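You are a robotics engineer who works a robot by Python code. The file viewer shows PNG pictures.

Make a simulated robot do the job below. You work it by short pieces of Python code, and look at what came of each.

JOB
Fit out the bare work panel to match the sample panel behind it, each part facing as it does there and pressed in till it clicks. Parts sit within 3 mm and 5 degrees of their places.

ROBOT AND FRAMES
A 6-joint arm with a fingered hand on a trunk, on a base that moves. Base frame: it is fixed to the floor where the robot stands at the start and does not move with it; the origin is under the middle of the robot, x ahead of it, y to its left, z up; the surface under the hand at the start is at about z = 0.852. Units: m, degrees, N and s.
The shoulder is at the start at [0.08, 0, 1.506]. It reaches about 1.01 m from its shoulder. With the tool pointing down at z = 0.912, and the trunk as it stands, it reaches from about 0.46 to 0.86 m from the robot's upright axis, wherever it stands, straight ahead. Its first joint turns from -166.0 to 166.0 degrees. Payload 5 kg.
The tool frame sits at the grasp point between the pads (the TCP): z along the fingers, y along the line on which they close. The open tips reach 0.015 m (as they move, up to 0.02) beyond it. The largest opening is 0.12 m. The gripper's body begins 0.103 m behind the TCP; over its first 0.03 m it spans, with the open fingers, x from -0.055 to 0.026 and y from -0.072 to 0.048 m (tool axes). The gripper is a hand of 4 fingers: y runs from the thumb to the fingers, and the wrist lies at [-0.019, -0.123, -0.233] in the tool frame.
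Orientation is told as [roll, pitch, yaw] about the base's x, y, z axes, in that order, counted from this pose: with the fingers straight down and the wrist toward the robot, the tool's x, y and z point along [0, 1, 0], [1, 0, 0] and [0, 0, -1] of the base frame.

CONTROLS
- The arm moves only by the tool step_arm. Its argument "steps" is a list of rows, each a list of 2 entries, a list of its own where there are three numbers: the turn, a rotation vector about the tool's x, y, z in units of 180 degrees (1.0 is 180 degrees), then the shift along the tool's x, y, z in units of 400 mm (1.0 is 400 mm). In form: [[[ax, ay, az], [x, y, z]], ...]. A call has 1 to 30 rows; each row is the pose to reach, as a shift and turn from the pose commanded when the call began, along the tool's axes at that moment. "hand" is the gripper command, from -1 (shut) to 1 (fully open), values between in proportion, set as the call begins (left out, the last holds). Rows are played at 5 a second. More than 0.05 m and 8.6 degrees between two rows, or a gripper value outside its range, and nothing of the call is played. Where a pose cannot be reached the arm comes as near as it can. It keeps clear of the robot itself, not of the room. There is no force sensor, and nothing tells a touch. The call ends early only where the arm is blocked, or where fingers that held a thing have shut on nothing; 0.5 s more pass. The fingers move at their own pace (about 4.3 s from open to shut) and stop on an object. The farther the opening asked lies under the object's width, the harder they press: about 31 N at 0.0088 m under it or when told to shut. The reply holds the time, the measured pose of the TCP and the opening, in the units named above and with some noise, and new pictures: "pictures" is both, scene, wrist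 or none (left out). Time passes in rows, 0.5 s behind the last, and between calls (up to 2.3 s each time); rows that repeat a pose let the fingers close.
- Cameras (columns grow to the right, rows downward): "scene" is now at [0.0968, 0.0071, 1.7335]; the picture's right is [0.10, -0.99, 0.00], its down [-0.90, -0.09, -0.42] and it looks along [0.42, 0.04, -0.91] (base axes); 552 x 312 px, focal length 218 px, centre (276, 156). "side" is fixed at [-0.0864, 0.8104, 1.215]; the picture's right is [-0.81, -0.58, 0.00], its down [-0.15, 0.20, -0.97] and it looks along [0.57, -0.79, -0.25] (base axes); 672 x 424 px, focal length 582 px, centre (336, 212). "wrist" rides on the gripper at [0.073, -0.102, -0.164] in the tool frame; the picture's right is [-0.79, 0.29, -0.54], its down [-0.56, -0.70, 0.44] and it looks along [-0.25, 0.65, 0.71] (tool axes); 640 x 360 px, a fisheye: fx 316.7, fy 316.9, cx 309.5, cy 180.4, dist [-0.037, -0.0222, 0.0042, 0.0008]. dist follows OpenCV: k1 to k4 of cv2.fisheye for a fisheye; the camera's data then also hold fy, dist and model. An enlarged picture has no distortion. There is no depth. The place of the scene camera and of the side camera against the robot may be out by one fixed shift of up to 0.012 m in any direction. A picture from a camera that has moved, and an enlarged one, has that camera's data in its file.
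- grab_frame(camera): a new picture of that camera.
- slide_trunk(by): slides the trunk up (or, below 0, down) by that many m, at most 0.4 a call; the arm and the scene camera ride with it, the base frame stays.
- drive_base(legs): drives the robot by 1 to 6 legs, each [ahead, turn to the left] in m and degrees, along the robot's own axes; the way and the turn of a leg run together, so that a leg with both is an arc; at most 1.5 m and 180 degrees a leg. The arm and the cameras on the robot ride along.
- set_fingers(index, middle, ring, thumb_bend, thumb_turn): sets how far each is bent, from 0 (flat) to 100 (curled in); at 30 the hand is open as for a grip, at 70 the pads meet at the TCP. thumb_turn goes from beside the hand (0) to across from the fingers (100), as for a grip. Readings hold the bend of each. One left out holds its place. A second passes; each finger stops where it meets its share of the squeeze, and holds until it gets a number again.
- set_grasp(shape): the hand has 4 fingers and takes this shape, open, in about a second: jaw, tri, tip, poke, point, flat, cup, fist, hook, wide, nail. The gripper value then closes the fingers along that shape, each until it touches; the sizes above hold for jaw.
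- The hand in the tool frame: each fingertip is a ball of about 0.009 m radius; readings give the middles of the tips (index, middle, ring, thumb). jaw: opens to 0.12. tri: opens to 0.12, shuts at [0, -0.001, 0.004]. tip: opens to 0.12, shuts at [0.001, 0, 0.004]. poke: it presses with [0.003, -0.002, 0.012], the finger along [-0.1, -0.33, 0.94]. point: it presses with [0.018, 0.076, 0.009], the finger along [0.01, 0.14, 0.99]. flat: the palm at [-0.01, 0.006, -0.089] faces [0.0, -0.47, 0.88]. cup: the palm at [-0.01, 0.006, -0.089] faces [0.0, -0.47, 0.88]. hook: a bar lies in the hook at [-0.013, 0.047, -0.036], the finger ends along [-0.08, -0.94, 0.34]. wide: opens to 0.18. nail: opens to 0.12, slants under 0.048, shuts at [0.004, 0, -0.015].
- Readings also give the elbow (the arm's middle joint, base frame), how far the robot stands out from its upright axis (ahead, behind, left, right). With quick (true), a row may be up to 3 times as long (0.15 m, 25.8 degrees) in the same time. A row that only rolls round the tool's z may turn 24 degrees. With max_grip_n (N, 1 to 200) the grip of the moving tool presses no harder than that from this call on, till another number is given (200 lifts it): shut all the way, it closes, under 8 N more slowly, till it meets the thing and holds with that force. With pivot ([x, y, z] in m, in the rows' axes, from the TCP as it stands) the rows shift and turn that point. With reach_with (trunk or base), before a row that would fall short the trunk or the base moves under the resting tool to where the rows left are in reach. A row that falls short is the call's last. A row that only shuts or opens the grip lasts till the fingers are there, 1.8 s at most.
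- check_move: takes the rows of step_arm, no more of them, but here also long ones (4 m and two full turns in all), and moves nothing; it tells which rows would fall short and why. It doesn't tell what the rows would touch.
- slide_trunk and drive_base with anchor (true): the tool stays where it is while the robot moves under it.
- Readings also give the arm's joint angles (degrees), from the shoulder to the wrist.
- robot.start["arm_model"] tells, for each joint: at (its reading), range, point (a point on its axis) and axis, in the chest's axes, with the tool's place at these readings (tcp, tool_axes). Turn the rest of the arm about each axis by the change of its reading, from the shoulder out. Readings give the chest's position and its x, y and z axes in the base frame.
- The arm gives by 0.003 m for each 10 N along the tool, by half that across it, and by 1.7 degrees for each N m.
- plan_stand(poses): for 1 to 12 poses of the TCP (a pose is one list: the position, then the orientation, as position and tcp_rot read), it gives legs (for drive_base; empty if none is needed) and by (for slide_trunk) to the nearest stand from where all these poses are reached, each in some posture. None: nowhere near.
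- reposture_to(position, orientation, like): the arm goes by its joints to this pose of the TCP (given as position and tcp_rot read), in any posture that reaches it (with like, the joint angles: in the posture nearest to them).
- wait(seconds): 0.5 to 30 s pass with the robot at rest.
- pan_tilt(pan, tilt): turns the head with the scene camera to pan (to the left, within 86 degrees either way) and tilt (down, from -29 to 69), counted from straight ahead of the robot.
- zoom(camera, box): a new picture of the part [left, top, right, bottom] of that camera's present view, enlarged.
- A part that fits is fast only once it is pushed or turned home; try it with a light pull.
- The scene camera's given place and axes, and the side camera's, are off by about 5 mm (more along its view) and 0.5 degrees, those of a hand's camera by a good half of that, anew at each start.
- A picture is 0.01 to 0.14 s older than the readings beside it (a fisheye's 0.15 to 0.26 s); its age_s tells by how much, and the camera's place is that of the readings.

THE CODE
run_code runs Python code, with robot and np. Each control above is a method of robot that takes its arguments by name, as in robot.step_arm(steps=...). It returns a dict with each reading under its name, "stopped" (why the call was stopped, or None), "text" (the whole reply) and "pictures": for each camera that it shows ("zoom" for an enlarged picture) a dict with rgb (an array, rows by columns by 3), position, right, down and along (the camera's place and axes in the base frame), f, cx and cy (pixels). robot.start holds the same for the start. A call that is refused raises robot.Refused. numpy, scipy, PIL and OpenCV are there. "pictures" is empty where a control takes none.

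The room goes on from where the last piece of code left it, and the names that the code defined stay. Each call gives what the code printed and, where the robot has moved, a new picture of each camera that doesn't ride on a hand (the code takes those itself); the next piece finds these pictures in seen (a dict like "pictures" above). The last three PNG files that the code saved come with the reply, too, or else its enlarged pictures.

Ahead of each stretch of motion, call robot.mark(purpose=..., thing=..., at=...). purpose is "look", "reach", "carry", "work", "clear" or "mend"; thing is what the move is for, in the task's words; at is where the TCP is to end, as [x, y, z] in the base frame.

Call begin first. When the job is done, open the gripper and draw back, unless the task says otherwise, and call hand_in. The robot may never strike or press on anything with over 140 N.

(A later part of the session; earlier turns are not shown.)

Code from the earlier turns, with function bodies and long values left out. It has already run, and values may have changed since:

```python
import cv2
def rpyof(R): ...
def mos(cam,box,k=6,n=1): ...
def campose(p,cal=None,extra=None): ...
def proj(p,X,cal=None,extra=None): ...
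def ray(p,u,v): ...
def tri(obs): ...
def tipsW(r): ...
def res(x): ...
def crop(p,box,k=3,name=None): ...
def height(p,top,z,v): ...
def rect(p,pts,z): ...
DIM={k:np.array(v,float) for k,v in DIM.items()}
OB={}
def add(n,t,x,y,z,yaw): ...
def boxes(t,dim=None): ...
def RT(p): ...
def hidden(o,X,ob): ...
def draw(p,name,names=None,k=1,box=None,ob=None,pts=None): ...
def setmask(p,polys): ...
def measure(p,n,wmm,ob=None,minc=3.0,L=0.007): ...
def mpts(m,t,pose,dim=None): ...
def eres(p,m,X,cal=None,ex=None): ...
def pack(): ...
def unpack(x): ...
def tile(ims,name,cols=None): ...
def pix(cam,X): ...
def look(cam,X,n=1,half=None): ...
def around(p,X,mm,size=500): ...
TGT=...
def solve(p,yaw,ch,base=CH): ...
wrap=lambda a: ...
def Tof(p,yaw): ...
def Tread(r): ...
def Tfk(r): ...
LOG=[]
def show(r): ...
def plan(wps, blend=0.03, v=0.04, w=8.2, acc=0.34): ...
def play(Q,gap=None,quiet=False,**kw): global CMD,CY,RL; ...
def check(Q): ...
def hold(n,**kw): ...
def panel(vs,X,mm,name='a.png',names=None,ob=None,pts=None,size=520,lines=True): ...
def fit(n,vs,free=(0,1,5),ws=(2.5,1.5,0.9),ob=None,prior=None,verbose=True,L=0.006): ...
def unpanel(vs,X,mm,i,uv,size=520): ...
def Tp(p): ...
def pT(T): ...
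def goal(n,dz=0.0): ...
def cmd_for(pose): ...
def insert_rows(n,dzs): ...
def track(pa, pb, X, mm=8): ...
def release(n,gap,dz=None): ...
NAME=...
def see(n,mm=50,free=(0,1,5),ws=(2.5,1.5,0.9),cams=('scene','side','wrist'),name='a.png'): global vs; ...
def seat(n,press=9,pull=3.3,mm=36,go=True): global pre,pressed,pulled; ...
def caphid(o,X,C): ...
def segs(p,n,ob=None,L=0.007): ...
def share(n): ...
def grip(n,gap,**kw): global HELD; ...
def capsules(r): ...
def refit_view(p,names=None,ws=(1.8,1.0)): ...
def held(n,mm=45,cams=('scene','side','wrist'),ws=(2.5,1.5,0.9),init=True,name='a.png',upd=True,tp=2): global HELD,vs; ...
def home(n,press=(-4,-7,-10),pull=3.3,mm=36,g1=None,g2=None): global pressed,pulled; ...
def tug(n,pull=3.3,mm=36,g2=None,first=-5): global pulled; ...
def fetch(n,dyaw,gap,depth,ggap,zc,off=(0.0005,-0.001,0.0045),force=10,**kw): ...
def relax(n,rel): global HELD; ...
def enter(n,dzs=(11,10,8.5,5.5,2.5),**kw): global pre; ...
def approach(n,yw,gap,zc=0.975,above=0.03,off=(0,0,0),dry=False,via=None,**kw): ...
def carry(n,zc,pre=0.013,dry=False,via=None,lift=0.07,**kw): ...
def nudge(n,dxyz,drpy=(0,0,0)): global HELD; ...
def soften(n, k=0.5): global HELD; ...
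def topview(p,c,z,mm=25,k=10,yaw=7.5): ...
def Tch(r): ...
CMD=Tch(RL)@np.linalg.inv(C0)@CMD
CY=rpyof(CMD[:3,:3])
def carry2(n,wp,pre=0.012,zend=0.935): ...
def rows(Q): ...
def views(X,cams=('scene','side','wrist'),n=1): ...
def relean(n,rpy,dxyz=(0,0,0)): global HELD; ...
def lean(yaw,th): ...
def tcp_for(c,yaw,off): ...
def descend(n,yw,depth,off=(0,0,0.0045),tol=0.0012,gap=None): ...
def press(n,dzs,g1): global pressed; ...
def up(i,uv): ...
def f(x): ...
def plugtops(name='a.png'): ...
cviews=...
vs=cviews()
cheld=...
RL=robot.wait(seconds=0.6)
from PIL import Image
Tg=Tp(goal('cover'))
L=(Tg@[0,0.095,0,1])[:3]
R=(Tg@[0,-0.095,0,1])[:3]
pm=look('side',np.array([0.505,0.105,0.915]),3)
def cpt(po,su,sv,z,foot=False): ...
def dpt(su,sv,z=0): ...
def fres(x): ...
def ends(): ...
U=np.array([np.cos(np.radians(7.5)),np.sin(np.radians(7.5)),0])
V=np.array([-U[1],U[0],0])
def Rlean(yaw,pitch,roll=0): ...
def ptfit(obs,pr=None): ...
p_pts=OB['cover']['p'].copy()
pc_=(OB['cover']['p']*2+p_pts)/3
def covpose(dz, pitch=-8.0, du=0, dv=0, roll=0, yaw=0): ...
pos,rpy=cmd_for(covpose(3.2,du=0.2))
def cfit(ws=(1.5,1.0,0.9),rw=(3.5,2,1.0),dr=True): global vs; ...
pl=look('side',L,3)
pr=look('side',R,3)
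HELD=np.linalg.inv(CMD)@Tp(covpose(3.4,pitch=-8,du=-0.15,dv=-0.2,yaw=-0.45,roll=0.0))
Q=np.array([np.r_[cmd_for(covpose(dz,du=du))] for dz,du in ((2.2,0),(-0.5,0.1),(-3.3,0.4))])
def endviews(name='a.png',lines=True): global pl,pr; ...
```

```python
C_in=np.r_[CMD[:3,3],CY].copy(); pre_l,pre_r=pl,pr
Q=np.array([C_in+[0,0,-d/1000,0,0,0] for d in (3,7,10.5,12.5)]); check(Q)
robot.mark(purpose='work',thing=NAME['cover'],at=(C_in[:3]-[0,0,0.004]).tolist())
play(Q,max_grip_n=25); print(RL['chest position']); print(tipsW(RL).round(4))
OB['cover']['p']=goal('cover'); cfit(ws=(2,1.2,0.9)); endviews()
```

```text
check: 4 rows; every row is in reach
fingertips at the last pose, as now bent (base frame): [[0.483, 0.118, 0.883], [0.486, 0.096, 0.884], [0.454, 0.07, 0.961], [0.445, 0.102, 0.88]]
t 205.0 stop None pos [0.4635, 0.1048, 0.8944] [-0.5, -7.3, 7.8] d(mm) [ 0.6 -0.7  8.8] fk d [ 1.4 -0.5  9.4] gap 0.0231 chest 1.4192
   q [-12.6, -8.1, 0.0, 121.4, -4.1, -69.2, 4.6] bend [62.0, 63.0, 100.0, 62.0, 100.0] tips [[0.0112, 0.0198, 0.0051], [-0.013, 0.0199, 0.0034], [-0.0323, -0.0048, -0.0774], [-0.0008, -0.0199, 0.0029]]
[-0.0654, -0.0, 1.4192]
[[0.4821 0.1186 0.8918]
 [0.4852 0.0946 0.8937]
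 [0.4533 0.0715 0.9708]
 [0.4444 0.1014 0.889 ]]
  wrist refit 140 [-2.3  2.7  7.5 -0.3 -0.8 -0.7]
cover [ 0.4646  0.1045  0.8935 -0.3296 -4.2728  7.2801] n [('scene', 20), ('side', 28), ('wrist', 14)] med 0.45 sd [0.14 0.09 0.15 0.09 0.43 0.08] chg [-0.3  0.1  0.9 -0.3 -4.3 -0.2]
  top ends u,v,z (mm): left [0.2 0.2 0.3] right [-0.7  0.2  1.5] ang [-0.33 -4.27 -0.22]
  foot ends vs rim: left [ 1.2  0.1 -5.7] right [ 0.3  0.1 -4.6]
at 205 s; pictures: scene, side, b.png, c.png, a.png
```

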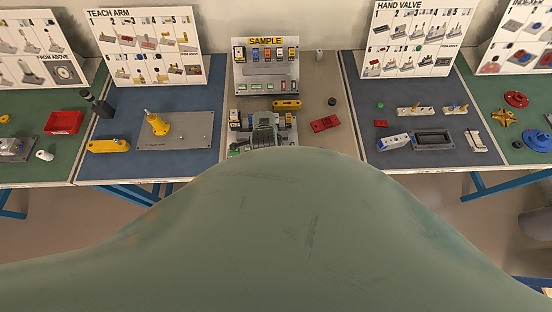

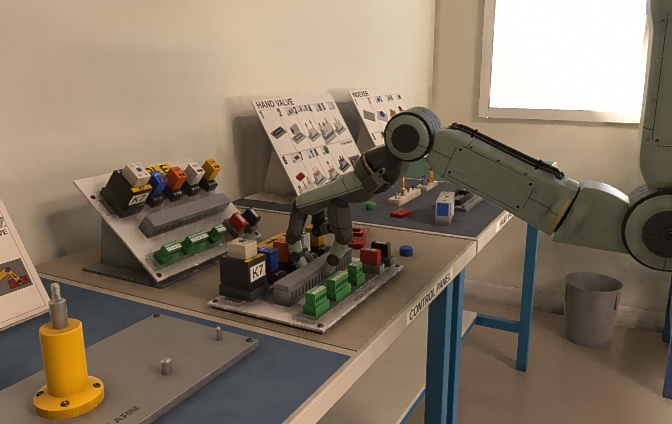

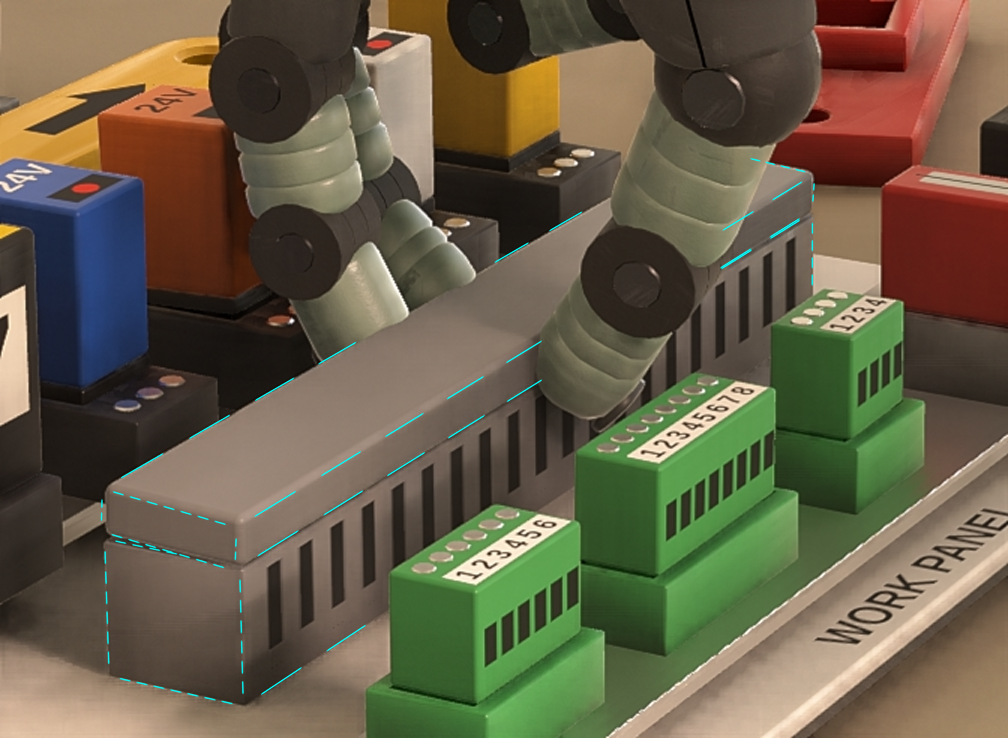

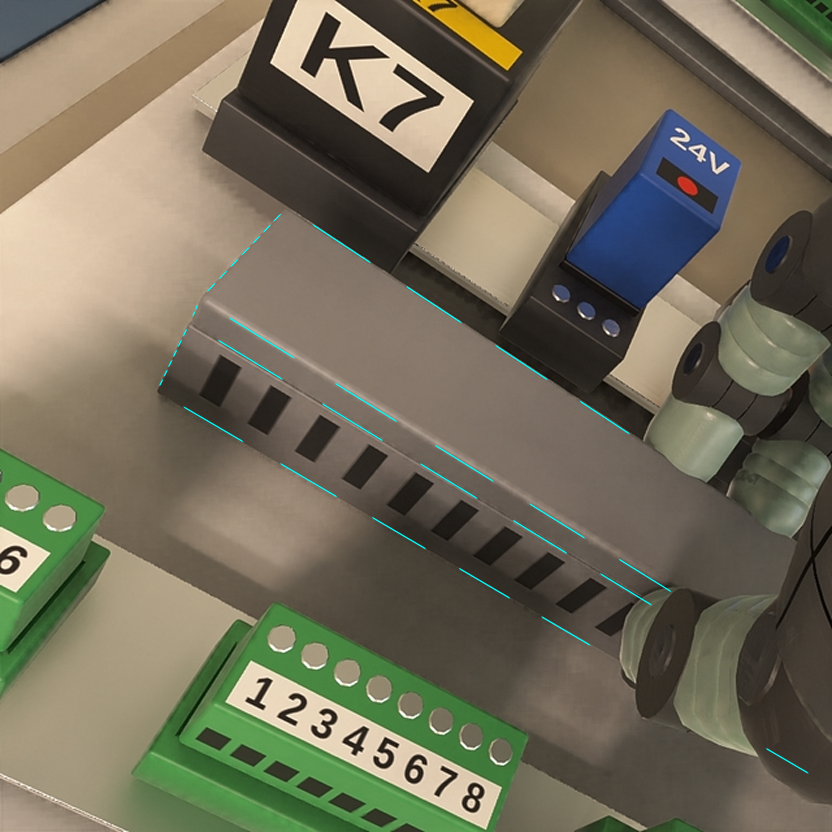

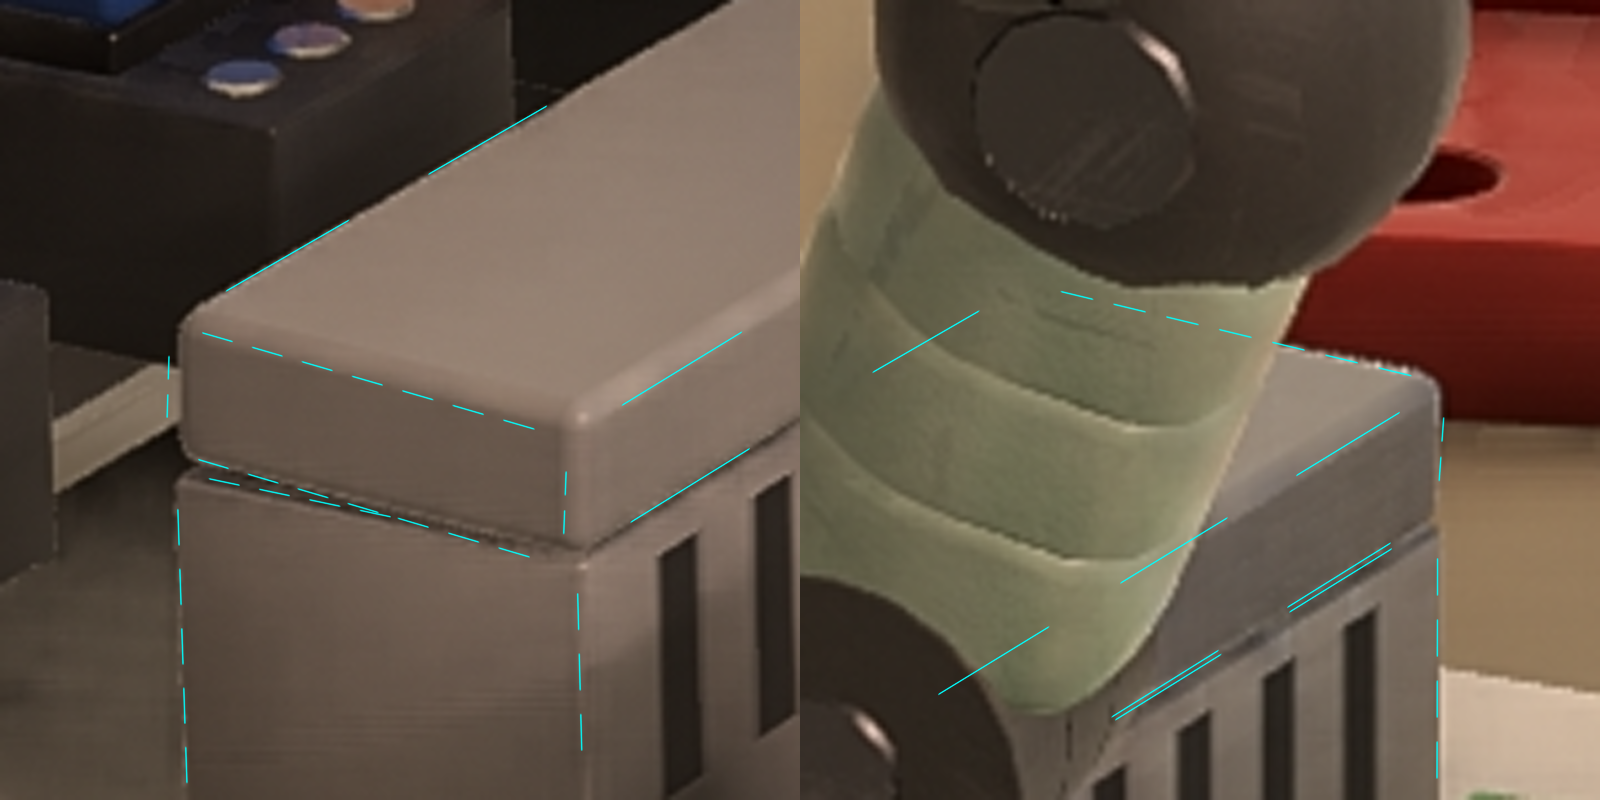

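```python
prs_l,prs_r=pl,pr
Q=np.array([C_in+[0,0,d/1000,0,0,0] for d in (-7,-1.5,1.5)])
robot.mark(purpose='work',thing=NAME['cover'],at=Q[-1,:3].tolist())
play(Q); print(RL['chest position']); print(tipsW(RL).round(4))
OB['cover']['p']=goal('cover'); cfit(ws=(2,1.2,0.9)); endviews(lines=False)
for nm,a,b,c in (('left far',prs_l,pl,(1,1,-3)),('left near',prs_l,pl,(-1,1,-1)),('right near',prs_r,pr,(-1,-1,0))):
    print(nm,track(a,b,cpt(goal('cover'),*c),2.5))
```

```text
t 205.8 stop None pos [0.4633, 0.1053, 0.896] [-0.6, -6.6, 7.7] d(mm) [ 0.4 -0.2 -3.6] fk d [ 1.3 -0.9 -2.5] gap 0.0213 chest 1.4191
   q [-12.6, -7.9, 0.0, 122.1, -4.1, -70.7, 4.6] bend [62.0, 62.0, 100.0, 63.0, 100.0] tips [[0.0117, 0.0215, 0.0049], [-0.0124, 0.0212, 0.0049], [-0.0323, -0.0048, -0.0774], [-0.0014, -0.0193, 0.0035]]
[-0.0619, 0.0005, 1.4191]
[[0.4835 0.1198 0.8935]
 [0.4864 0.0959 0.8937]
 [0.4539 0.0723 0.9727]
 [0.4449 0.1014 0.8903]]
  wrist refit 142 [ 0.8  0.3 -1.5  0.1 -0.3 -0.1]
cover [ 0.4648  0.1045  0.8933 -0.334  -3.2258  7.2864] n [('scene', 19), ('side', 28), ('wrist', 14)] med 0.38 sd [0.15 0.09 0.14 0.08 0.44 0.09] chg [-0.1  0.1  0.7 -0.3 -3.2 -0.2]
  top ends u,v,z (mm): left [0.3 0.2 0.1] right [-0.5  0.2  1.3] ang [-0.33 -3.23 -0.21]
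  foot ends vs rim: left [ 1.1  0.1 -6. ] right [ 0.3  0.1 -4.8]
left far (np.float64(0.0), np.float64(0.0), 1.0)
left near (np.float64(-0.1), np.float64(0.0), 0.99)
right near (np.float64(0.0), np.float64(0.0), 0.99)
at 206 s; pictures: scene, side, b.png, c.png, a.png
```

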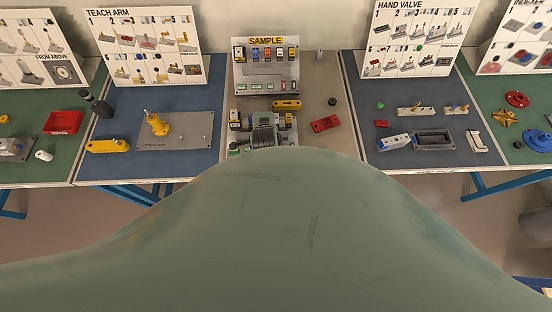

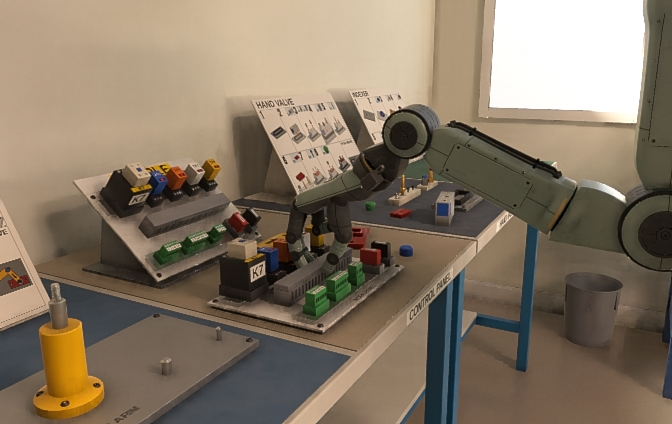

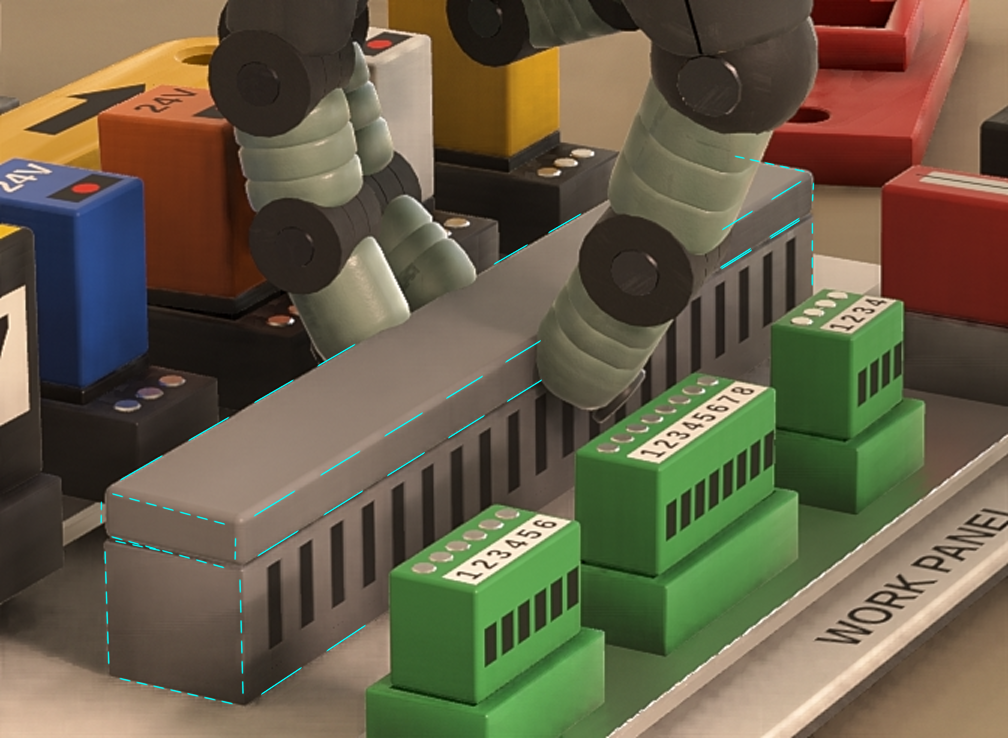

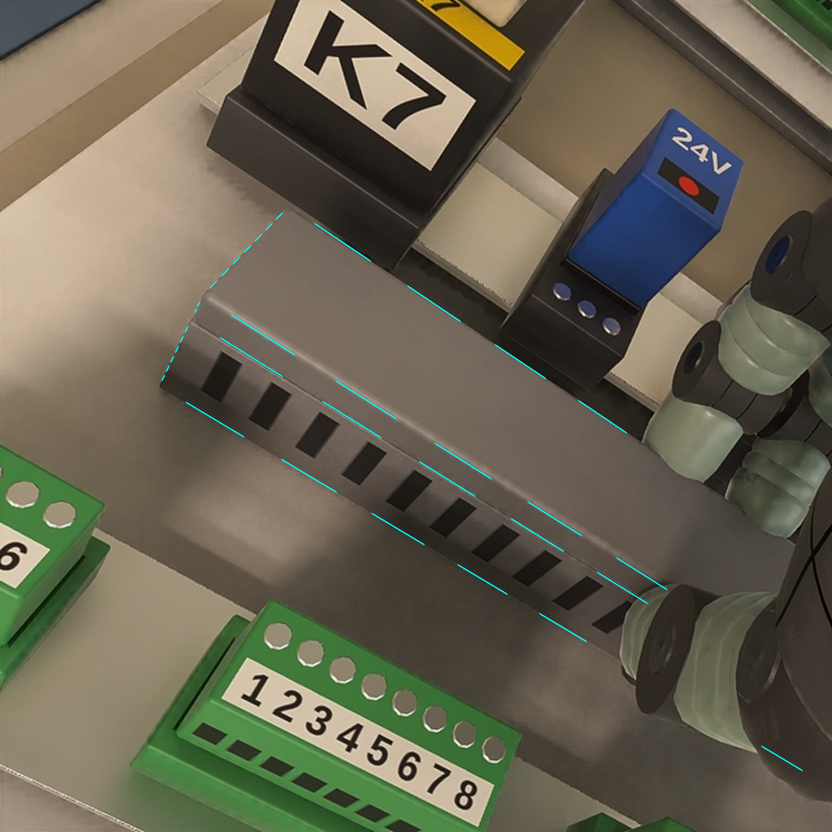

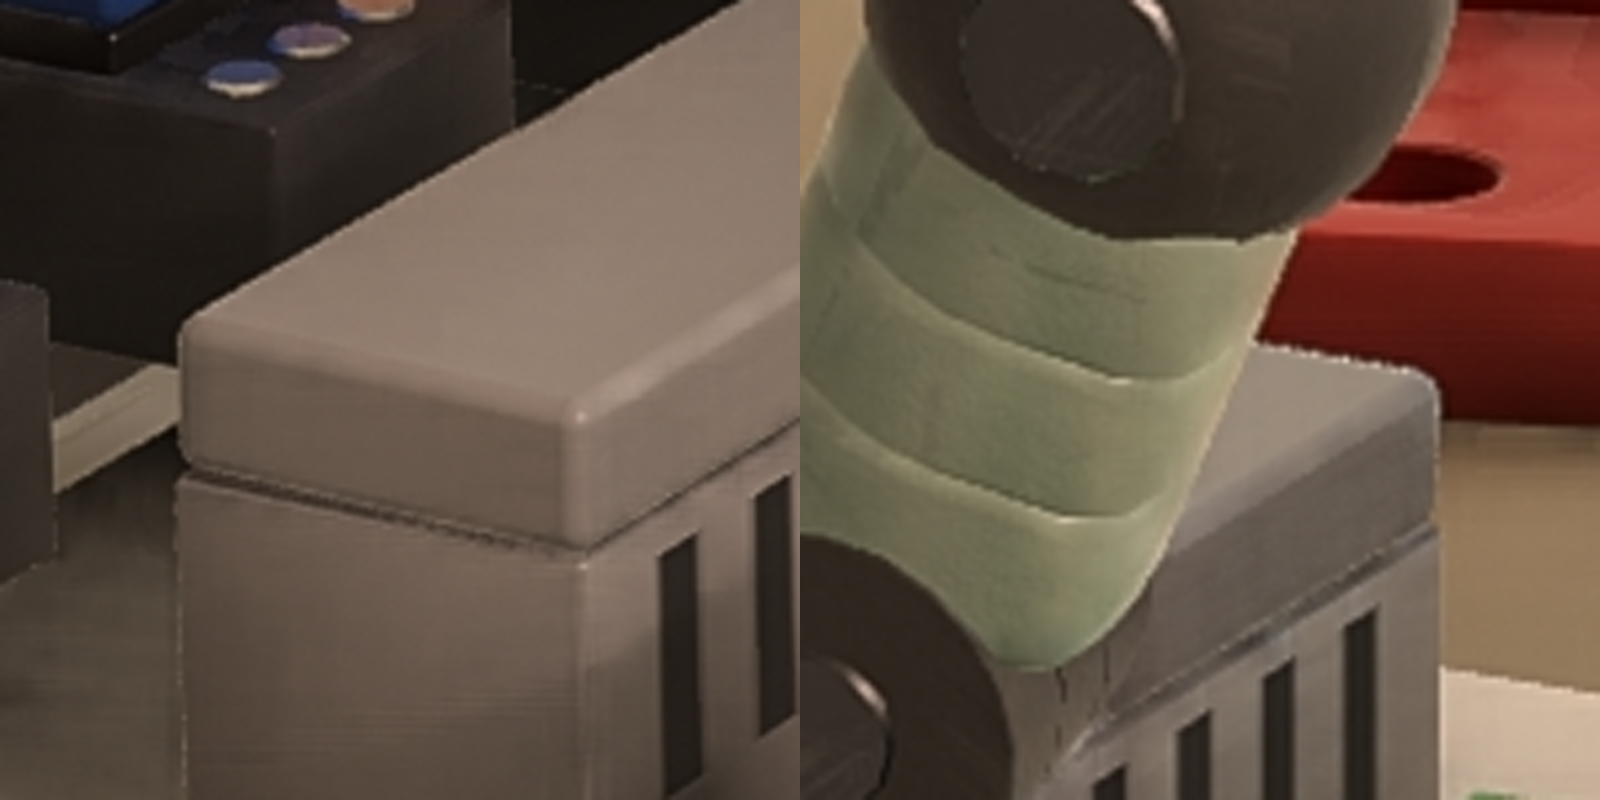

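```python
pm2=look('side',np.array([0.505,0.105,0.915]),3)
print(TGT, NAME)
on=[k for k,v in TGT.items() if v=='rs2'][0]; bn=[k for k,v in TGT.items() if v=='rs1'][0]
d=DIM['relay']/1000
for n_ in (on,bn):
    for nm,pt in (('top back left',[d[0]/2-0.001,d[1]/2,-0.001,1]),('label',[0.007,0,0,1])):
        print(n_,nm,track(pm,pm2,(Tp(goal(n_))@pt)[:3],3))
X=goal(on)[:3]-[0,0,0.015]
tile([crop(q,*around(q,X,35,700))['rgb'] for q in (pm,pm2)],'a.png')
```

```text
{'cover': 'duct', 'orange': 'rs2', 'white': 'rs3', 'blue': 'rs1', 'yellow': 'rs4', 'p8': 's8', 'p6': 's6', 'p4': 's4', 'red': 'fs1', 'black': 'fs2', 'cont': 'cs', 'aux': 'cs'} {'cont': 'contactor K7', 'aux': 'top block of the contactor', 'white': 'white relay', 'blue': 'blue relay', 'orange': 'orange relay', 'yellow': 'yellow relay', 'red': 'red fuse', 'black': 'black fuse', 'p4': '4-way plug', 'p6': '6-way plug', 'p8': '8-way plug', 'cover': 'duct cover'}
orange top back left (np.float64(-0.2), np.float64(-0.1), 0.97)
orange label (np.float64(-0.3), np.float64(-0.2), 0.95)
blue top back left (np.float64(0.0), np.float64(0.0), 1.0)
blue label (np.float64(0.0), np.float64(0.0), 1.0)
at 206 s; pictures: a.png
```

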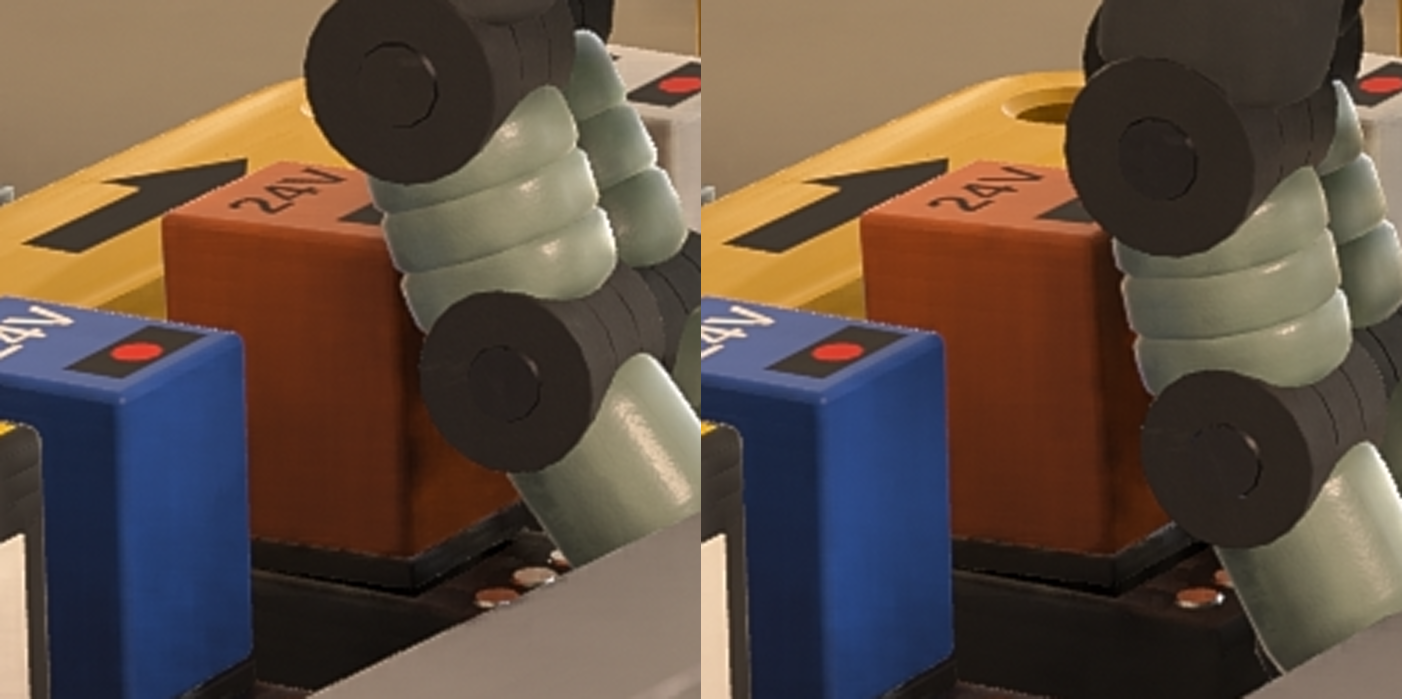

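```python
up=CMD[:3,3]+[0,0,0.05]; 
robot.mark(purpose='clear',thing=NAME['cover'],at=(CMD[:3,3]+[0,0,0.085]).tolist())
play([np.r_[CMD[:3,3],CY]],gap=0.0305)
Q=plan([(CMD[:3,3]+[0,0,0.04]+U*0.0005,CY.copy()),(CMD[:3,3]+[0,0,0.085],[0,-4,7.5])],v=0.03); check(Q)
play(Q)
pm3=look('side',np.array([0.505,0.105,0.915]),3)
for n_ in (on,bn):
    for nm,pt in (('top back left',[d[0]/2-0.001,d[1]/2,-0.001,1]),('label',[0.007,0,0,1])):
        print(n_,nm,track(pm,pm3,(Tp(goal(n_))@pt)[:3],3),track(pm2,pm3,(Tp(goal(n_))@pt)[:3],3))
Image.fromarray(draw(pm3,None,names=['orange','blue','white','yellow'],k=2)).save('b.png')
Image.fromarray(cv2.resize(pm3['rgb'],None,fx=2,fy=2,interpolation=cv2.INTER_CUBIC)).save('c.png')
endviews(lines=False)
```

```text
t 207.1 stop None pos [0.4636, 0.1052, 0.8984] [-0.6, -7.0, 7.8] d(mm) [ 0.7 -0.3 -1.2] fk d [ 0.7 -1.3 -0. ] gap 0.0309 chest 1.4199
   q [-12.6, -8.0, 0.0, 122.3, -4.1, -70.5, 4.5] bend [59.0, 59.0, 99.0, 59.0, 100.0] tips [[0.0115, 0.0251, 0.0054], [-0.0119, 0.0251, 0.0047], [-0.0333, -0.0058, -0.0738], [-0.0009, -0.0246, 0.0031]]
check: 5 rows; every row is in reach
fingertips at the last pose, as now bent (base frame): [[0.487, 0.118, 0.981], [0.491, 0.095, 0.981], [0.457, 0.069, 1.056], [0.44, 0.099, 0.979]]
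t 208.6 stop None pos [0.4628, 0.1034, 0.9836] [0.1, -4.3, 7.5] d(mm) [-0.1 -2.1 -1. ] fk d [ 1.1 -1.7  0.4] gap 0.029 chest 1.4198
   q [-11.9, -0.3, 0.0, 131.6, -2.8, -90.0, 3.3] bend [59.0, 59.0, 95.0, 60.0, 100.0] tips [[0.0111, 0.0236, 0.0051], [-0.0119, 0.0251, 0.0047], [-0.0336, -0.0082, -0.0661], [0.0, -0.0251, 0.004]]
orange top back left (np.float64(-0.3), np.float64(0.0), 0.96) (np.float64(0.0), np.float64(0.0), 0.99)
orange label (np.float64(-0.3), np.float64(-0.2), 0.94) (np.float64(0.0), np.float64(0.0), 0.99)
blue top back left (np.float64(0.0), np.float64(0.0), 1.0) (np.float64(0.0), np.float64(0.0), 1.0)
blue label (np.float64(0.0), np.float64(0.0), 1.0) (np.float64(0.0), np.float64(0.0), 1.0)
at 209 s; pictures: scene, side, b.png, c.png, a.png
```

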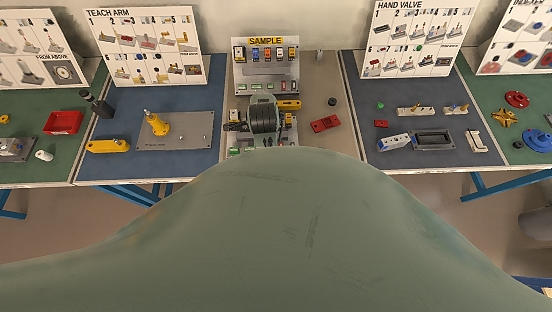

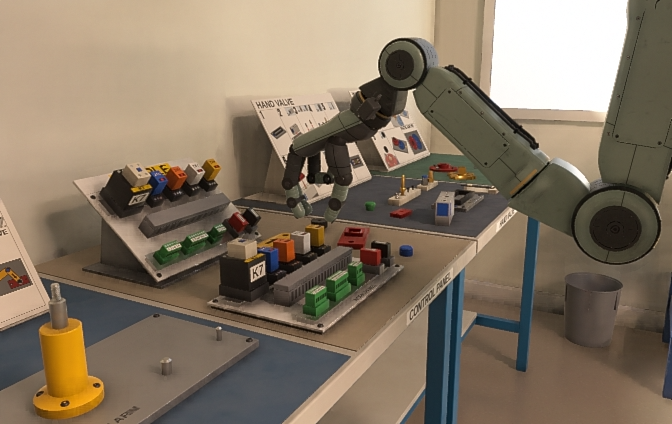

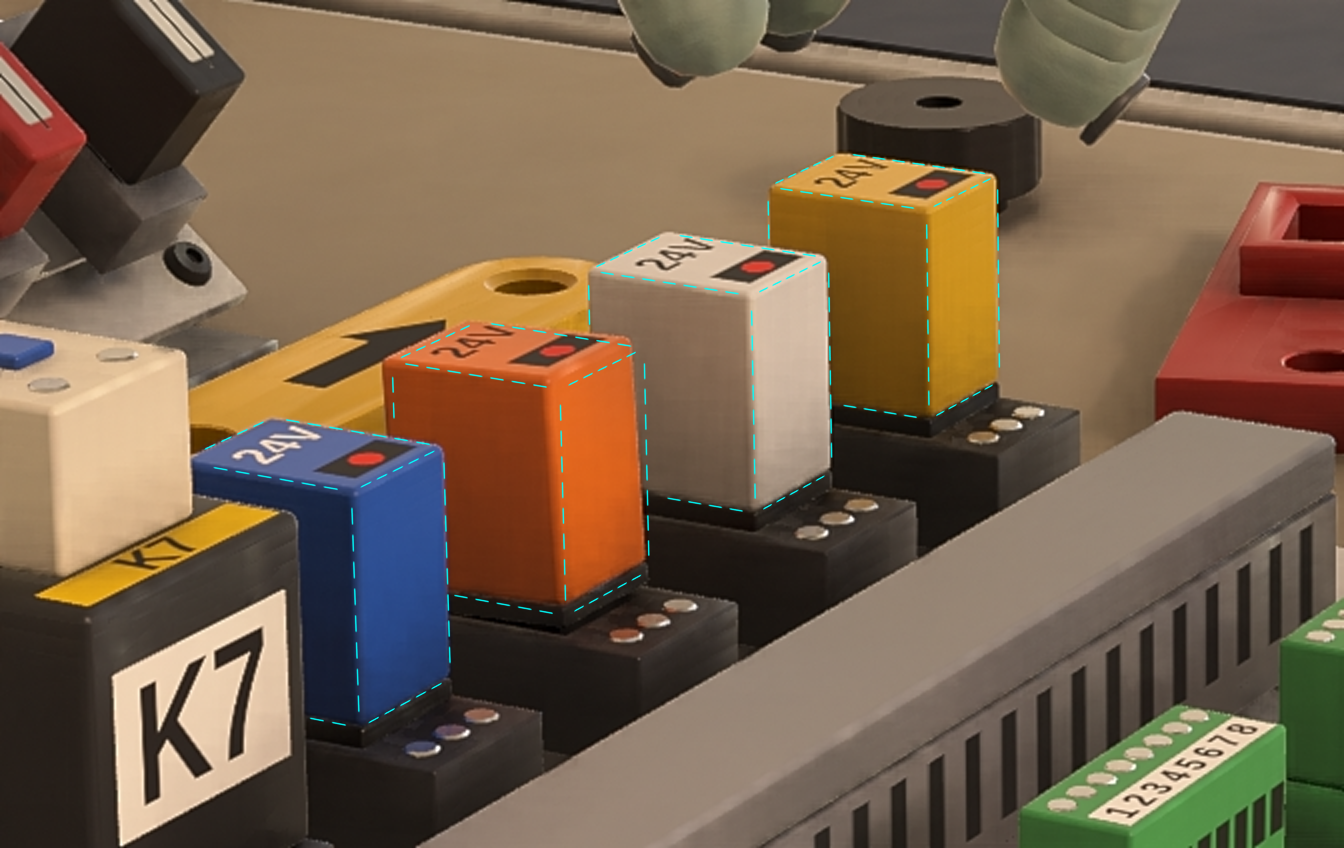

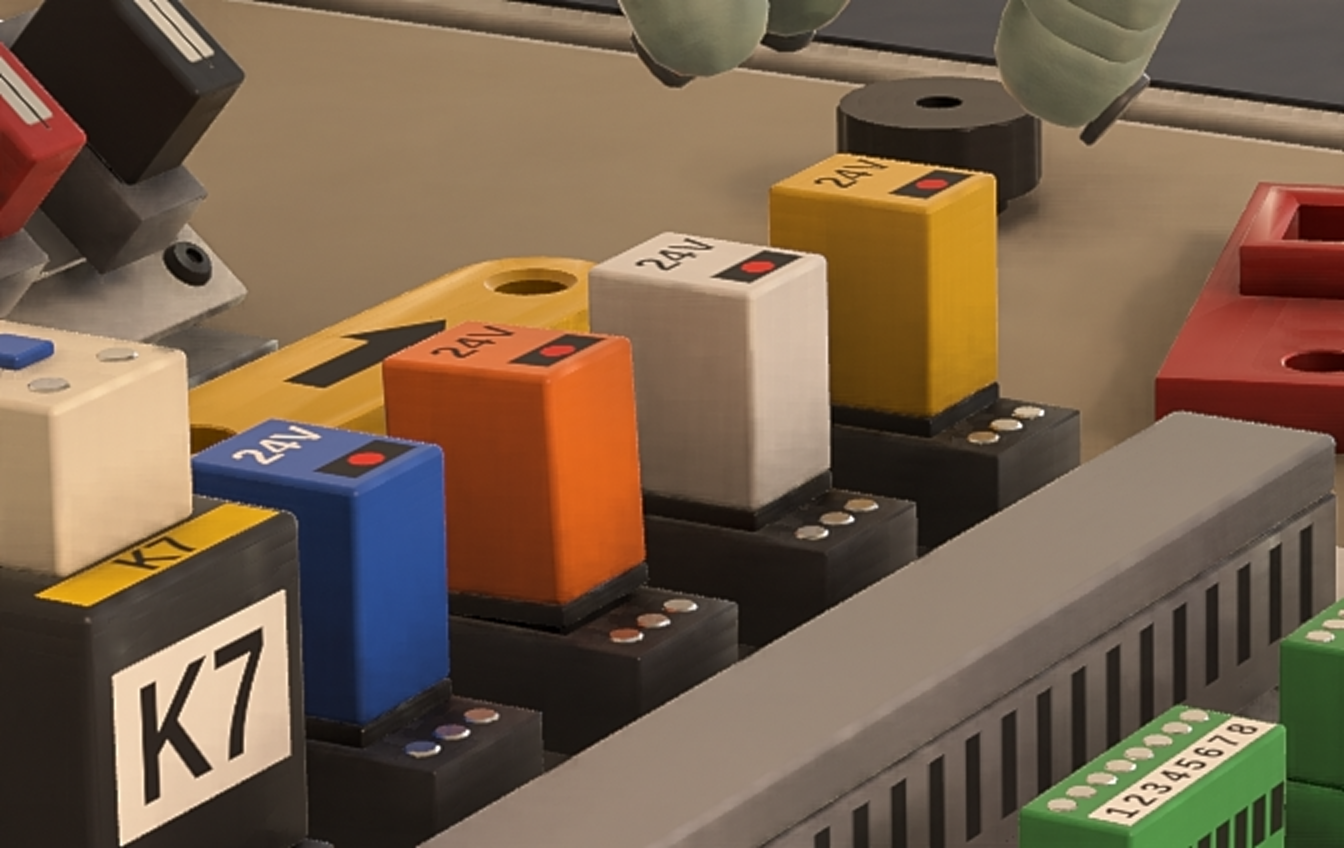

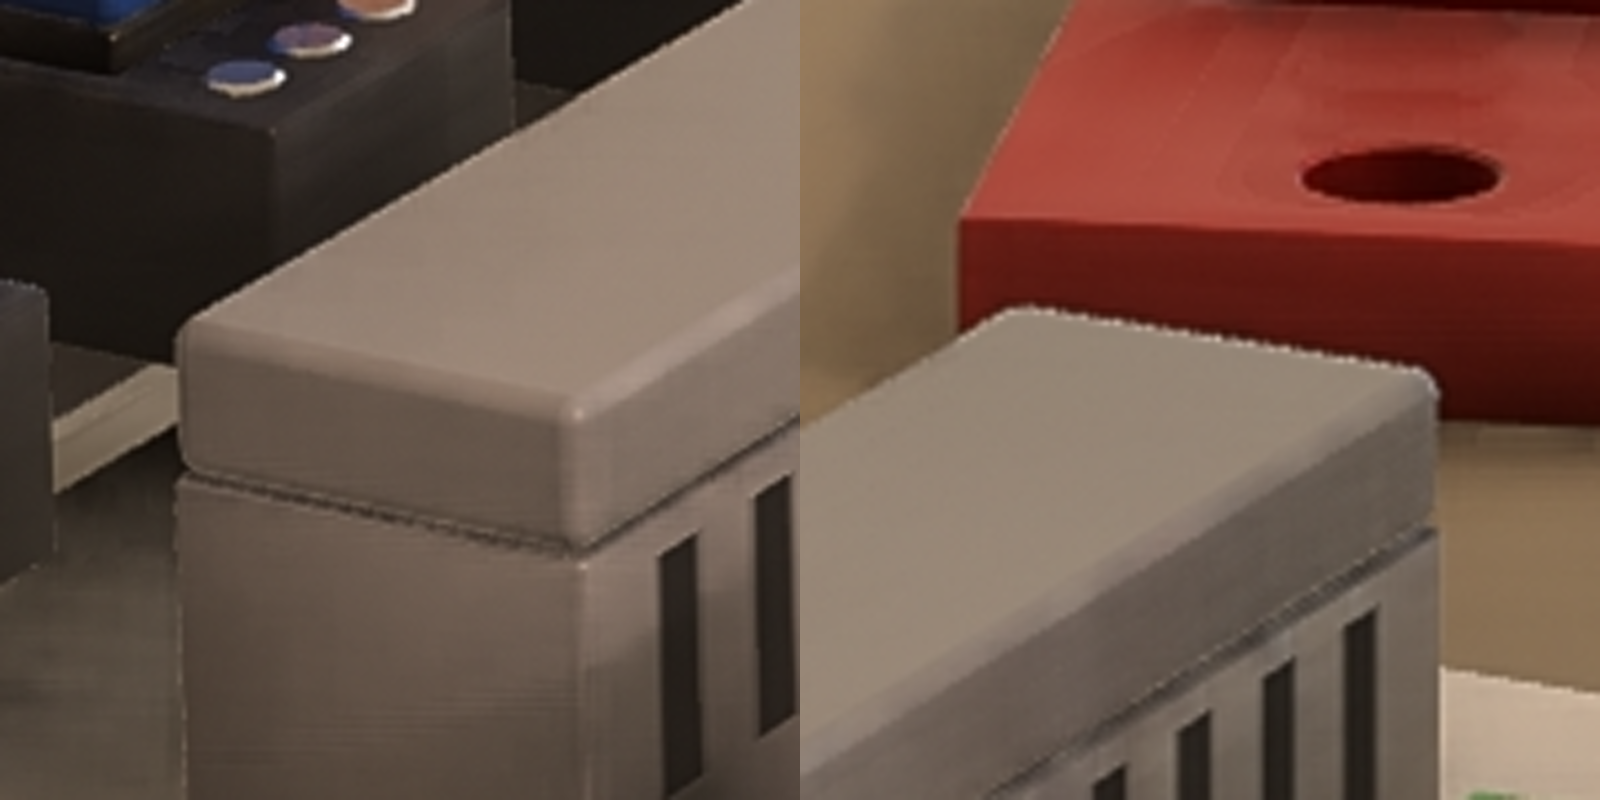

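```python
for C_,r in LOG:
    if np.hypot(C_[0,3]-0.535,0)<0.02 and C_[2,3]<0.94 and -0.01<C_[1,3]<0.17:
        print(r['t'], C_[:3,3].round(4), rpyof(C_[:3,:3]).round(2), r['position'], r['tcp_rot'], r['shape'], r['finger_gap'], r['fingertips'][0], r['fingertips'][3], r['chest position'][2])
print(goal('orange'), OB['orange']['p'])
vs=views(goal('orange')[:3]-[0,0,0.012],cams=('side','wrist'),n=2); refit_view(vs[1],ws=(3,1.8,1.0))
fit('orange',vs,free=range(6),ws=(2.5,1.5,0.9))
panel(vs,goal('orange')[:3]-[0,0,0.012],35,names=['orange'],size=700)
```

```text
48.6 [0.5385 0.0542 0.9308] [  0.     0.   -85.03] [0.538, 0.0534, 0.9313] [-0.2, 0.0, -85.0] tri 0.0158 [0.0111, 0.0168, 0.0057] [-0.0007, -0.0179, 0.0028] 1.4216
49.9 [0.537  0.0554 0.917 ] [  0.77  -0.39 -82.43] [0.5372, 0.0554, 0.9233] [1.1, -0.5, -82.4] tri 0.0158 [0.0115, 0.0159, 0.0051] [-0.0007, -0.0179, 0.0028] 1.4208
50.6 [0.537  0.0554 0.912 ] [  0.77  -0.39 -82.43] [0.5377, 0.0559, 0.9184] [1.1, -0.5, -82.4] tri 0.0162 [0.0115, 0.0159, 0.0051] [-0.0007, -0.0179, 0.0028] 1.4207
51.2 [0.537  0.0554 0.9073] [  0.77  -0.39 -82.43] [0.5378, 0.056, 0.9181] [1.3, -0.6, -82.5] tri 0.0165 [0.0115, 0.0159, 0.0051] [-0.0007, -0.0179, 0.0028] 1.4213
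52.1 [0.537  0.0554 0.9221] [  0.77  -0.39 -82.43] [0.5371, 0.0545, 0.9193] [0.6, -0.4, -82.5] tri 0.0158 [0.0115, 0.0159, 0.0051] [-0.0007, -0.0179, 0.0028] 1.4199
53.6 [0.537  0.0554 0.9221] [  0.77  -0.39 -82.43] [0.5372, 0.0553, 0.9226] [0.8, -0.5, -82.4] tri 0.0342 [0.0114, 0.0249, 0.005] [0.0006, -0.027, 0.0028] 1.4198
64.1 [0.5321 0.1051 0.9281] [ 0.    0.   -1.03] [0.5324, 0.1055, 0.9285] [-0.2, 0.1, -1.1] tip 0.022 [0.0011, 0.0183, 0.0048] [0.0041, -0.0219, 0.0031] 1.4198
66.1 [0.5321 0.1051 0.9281] [ 0.    0.   -1.03] [0.5327, 0.1056, 0.9286] [-0.2, 0.1, -1.1] tip 0.0228 [0.0006, 0.0193, 0.0049] [0.0016, -0.0224, 0.0034] 1.4198
67.6 [0.5323 0.106  0.9255] [-2.95 -0.85  6.96] [0.5312, 0.105, 0.925] [-3.0, -0.9, 7.0] tip 0.0233 [0.0017, 0.0192, 0.0043] [0.0016, -0.0224, 0.0034] 1.4198
68.4 [0.5326 0.1057 0.9172] [-2.97 -1.06  6.64] [0.5323, 0.1049, 0.92] [-3.0, -1.0, 6.6] tip 0.0241 [0.0017, 0.0192, 0.0043] [0.0016, -0.0224, 0.0034] 1.4203
69.7 [0.5326 0.1057 0.9087] [-2.97 -1.06  6.64] [0.5325, 0.1049, 0.9147] [-2.9, -1.4, 6.4] tip 0.0234 [0.0042, 0.0188, 0.0048] [0.0003, -0.0223, 0.0024] 1.4207
70.4 [0.5326 0.1057 0.9032] [-2.97 -1.06  6.64] [0.5326, 0.1056, 0.9145] [-2.9, -1.5, 6.4] tip 0.0235 [0.0042, 0.0188, 0.0048] [0.0003, -0.0223, 0.0024] 1.4214
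71.4 [0.5326 0.1057 0.9172] [-2.97 -1.06  6.64] [0.5328, 0.1054, 0.9151] [-2.9, -0.9, 6.7] tip 0.0221 [0.0009, 0.0193, 0.0055] [0.0003, -0.0223, 0.0024] 1.4194
73.1 [0.5326 0.1057 0.9172] [-2.97 -1.06  6.64] [0.5319, 0.1053, 0.9163] [-2.9, -0.9, 6.5] tip 0.0409 [-0.0003, 0.0298, 0.0047] [-0.0006, -0.0311, 0.0043] 1.4196
81.2 [0.5246 0.1546 0.9271] [0.  0.  6.5] [0.5248, 0.1545, 0.927] [0.0, -0.1, 6.6] tip 0.0241 [0.0015, 0.0205, 0.0051] [-0.0001, -0.022, 0.0034] 1.4209
82.5 [0.5251 0.1518 0.9172] [ 0.53 -2.2   7.83] [0.5246, 0.1517, 0.9193] [0.8, -2.5, 7.9] tip 0.0241 [0.0015, 0.0205, 0.0051] [-0.0001, -0.022, 0.0034] 1.422
83.8 [0.5251 0.1526 0.9032] [ 0.53 -2.2   7.83] [0.525, 0.1519, 0.9128] [0.9, -2.6, 7.8] tip 0.0241 [0.0009, 0.0186, 0.0038] [-0.0009, -0.0214, 0.0029] 1.421
84.6 [0.5251 0.1526 0.9172] [ 0.53 -2.2   7.83] [0.525, 0.1522, 0.9144] [0.8, -2.1, 8.0] tip 0.0225 [0.0012, 0.0197, 0.0053] [0.0, -0.0222, 0.003] 1.4207
86.3 [0.5251 0.1526 0.9172] [ 0.53 -2.2   7.83] [0.526, 0.1522, 0.9179] [0.7, -2.4, 7.9] tip 0.0415 [-0.0005, 0.0305, 0.0052] [-0.0007, -0.0306, 0.0044] 1.421
95.9 [0.5427 0.0045 0.9263] [-0.02  0.08  7.2 ] [0.5427, 0.0029, 0.9265] [0.1, 0.0, 7.2] tip 0.0267 [0.0013, 0.0203, 0.0034] [-0.0001, -0.0209, 0.0027] 1.421
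97.2 [0.5439 0.0065 0.9168] [-1.61 -1.99  8.86] [0.5438, 0.0062, 0.9207] [-1.7, -2.1, 9.0] tip 0.0266 [0.0013, 0.0203, 0.0034] [-0.0001, -0.0209, 0.0027] 1.4203
98.5 [0.5445 0.0061 0.9028] [-1.11 -1.49  6.86] [0.5448, 0.0054, 0.9137] [-1.3, -2.2, 7.0] tip 0.0258 [0.0013, 0.0203, 0.0034] [0.0001, -0.02, 0.0017] 1.4211
99.6 [0.5445 0.0061 0.917 ] [-1.11 -1.49  6.86] [0.5444, 0.0057, 0.9149] [-1.3, -1.5, 7.0] tip 0.0242 [0.0026, 0.0208, 0.0055] [0.0004, -0.0205, 0.0026] 1.4204
101.1 [0.5445 0.0061 0.917 ] [-1.11 -1.49  6.86] [0.545, 0.0056, 0.9165] [-1.2, -1.7, 7.0] tip 0.0438 [-0.0004, 0.0309, 0.0048] [-0.0002, -0.0322, 0.0028] 1.4208
[0.5314 0.105  0.9206 0.     0.     7.5   ] [0.5314 0.105  0.9206 0.     0.     7.5   ]
  wrist refit 80 [-1.2 -1.1  0.8 -1.7  0.4  0.7]
orange [0.5335 0.1053 0.9214 0.1262 2.9411 6.3643] n [('side', 36), ('wrist', 35)] med 0.5 sd [0.21 0.15 0.12 0.38 0.53 0.37] chg [ 2.1  0.3  0.7  0.1  2.9 -1.1]
at 209 s; pictures: a.png
```

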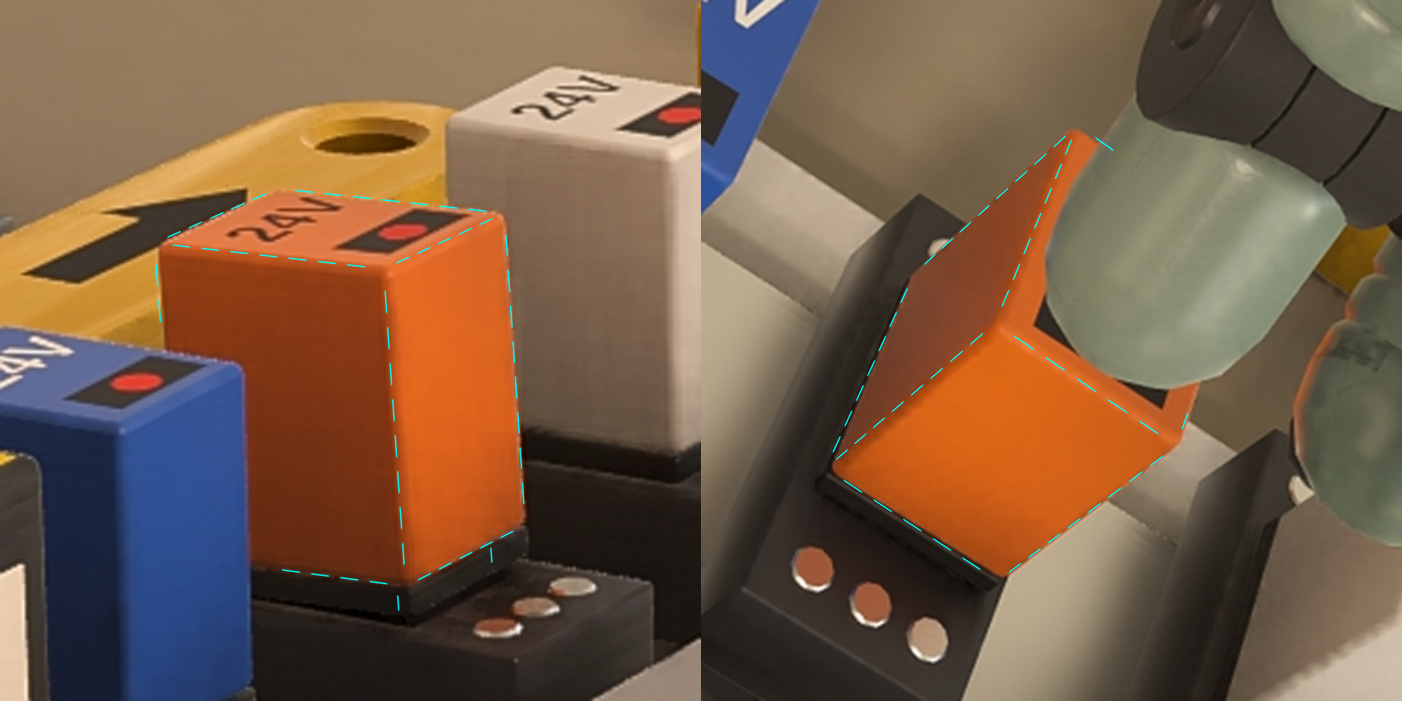

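```python
c=OB['orange']['p'][:3]+[-0.0006,0,-0.0068]
g=tcp_for(c,[0,0,7.0],[0.0007,-0.0007,0])-np.array([0.0003,-0.0008,-0.0008])
robot.mark(purpose='mend',thing=NAME['orange'],at=g.tolist())
r=robot.set_grasp(shape='tip'); RL=r; show(r)
Q=plan([(g+[0,0,0.04],7.0),(g,7.0)],v=0.0105,blend=0.02); print(len(Q)); check(Q)
play(Q,gap=0.044,max_grip_n=10)
vs=views(goal('orange')[:3]-[0,0,0.012],cams=('side','wrist'))
R_,t_=RT(OB['orange']['p']); print('tips in part frame',(((tipsW(RL)-t_)@R_)*1000).round(1)[[0,1,3]].tolist())
panel(vs,goal('orange')[:3]-[0,0,0.008],42,names=['orange'],size=700,pts=[(t,0.009) for t in tipsW(RL)])
```

```text
t 209.5 stop None pos [0.4629, 0.1033, 0.9835] [0.1, -4.3, 7.5] d(mm) [ 0.  -2.2 -1.1] fk d [ 1.2 -1.8  0.5] gap 0.1147 chest 1.4199
   q [-11.9, -0.3, 0.0, 131.6, -2.8, -90.0, 3.3] bend [30.0, 91.0, 95.0, 33.0, 98.0] tips [[0.0012, 0.0688, 0.0029], [-0.012, -0.0053, -0.0522], [-0.0336, -0.0082, -0.0661], [0.0004, -0.0686, 0.0025]]
13
check: 13 rows; every row is in reach
fingertips at the last pose, as now bent (base frame): [[0.603, 0.114, 0.912], [0.531, 0.092, 0.967], [0.53, 0.07, 0.981], [0.466, 0.096, 0.912]]
t 212.4 stop None pos [0.5343, 0.105, 0.9149] [0.3, -0.1, 7.2] d(mm) [ 0.9 -0.5 -0.5] fk d [ 1.  -0.6 -0.2] gap 0.0437 chest 1.4199
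   q [-9.8, 6.8, 0.0, 111.6, -1.3, -81.4, 2.3] bend [54.0, 93.0, 95.0, 55.0, 100.0] tips [[-0.0002, 0.0313, 0.0053], [-0.0117, -0.0043, -0.0559], [-0.0336, -0.0082, -0.0661], [-0.0002, -0.0323, 0.0038]]
tips in part frame [[32.7, -0.2, -10.0], [-6.0, -12.4, 49.2], [-30.9, -1.1, -11.9]]
at 212 s; pictures: scene, side, a.png
```

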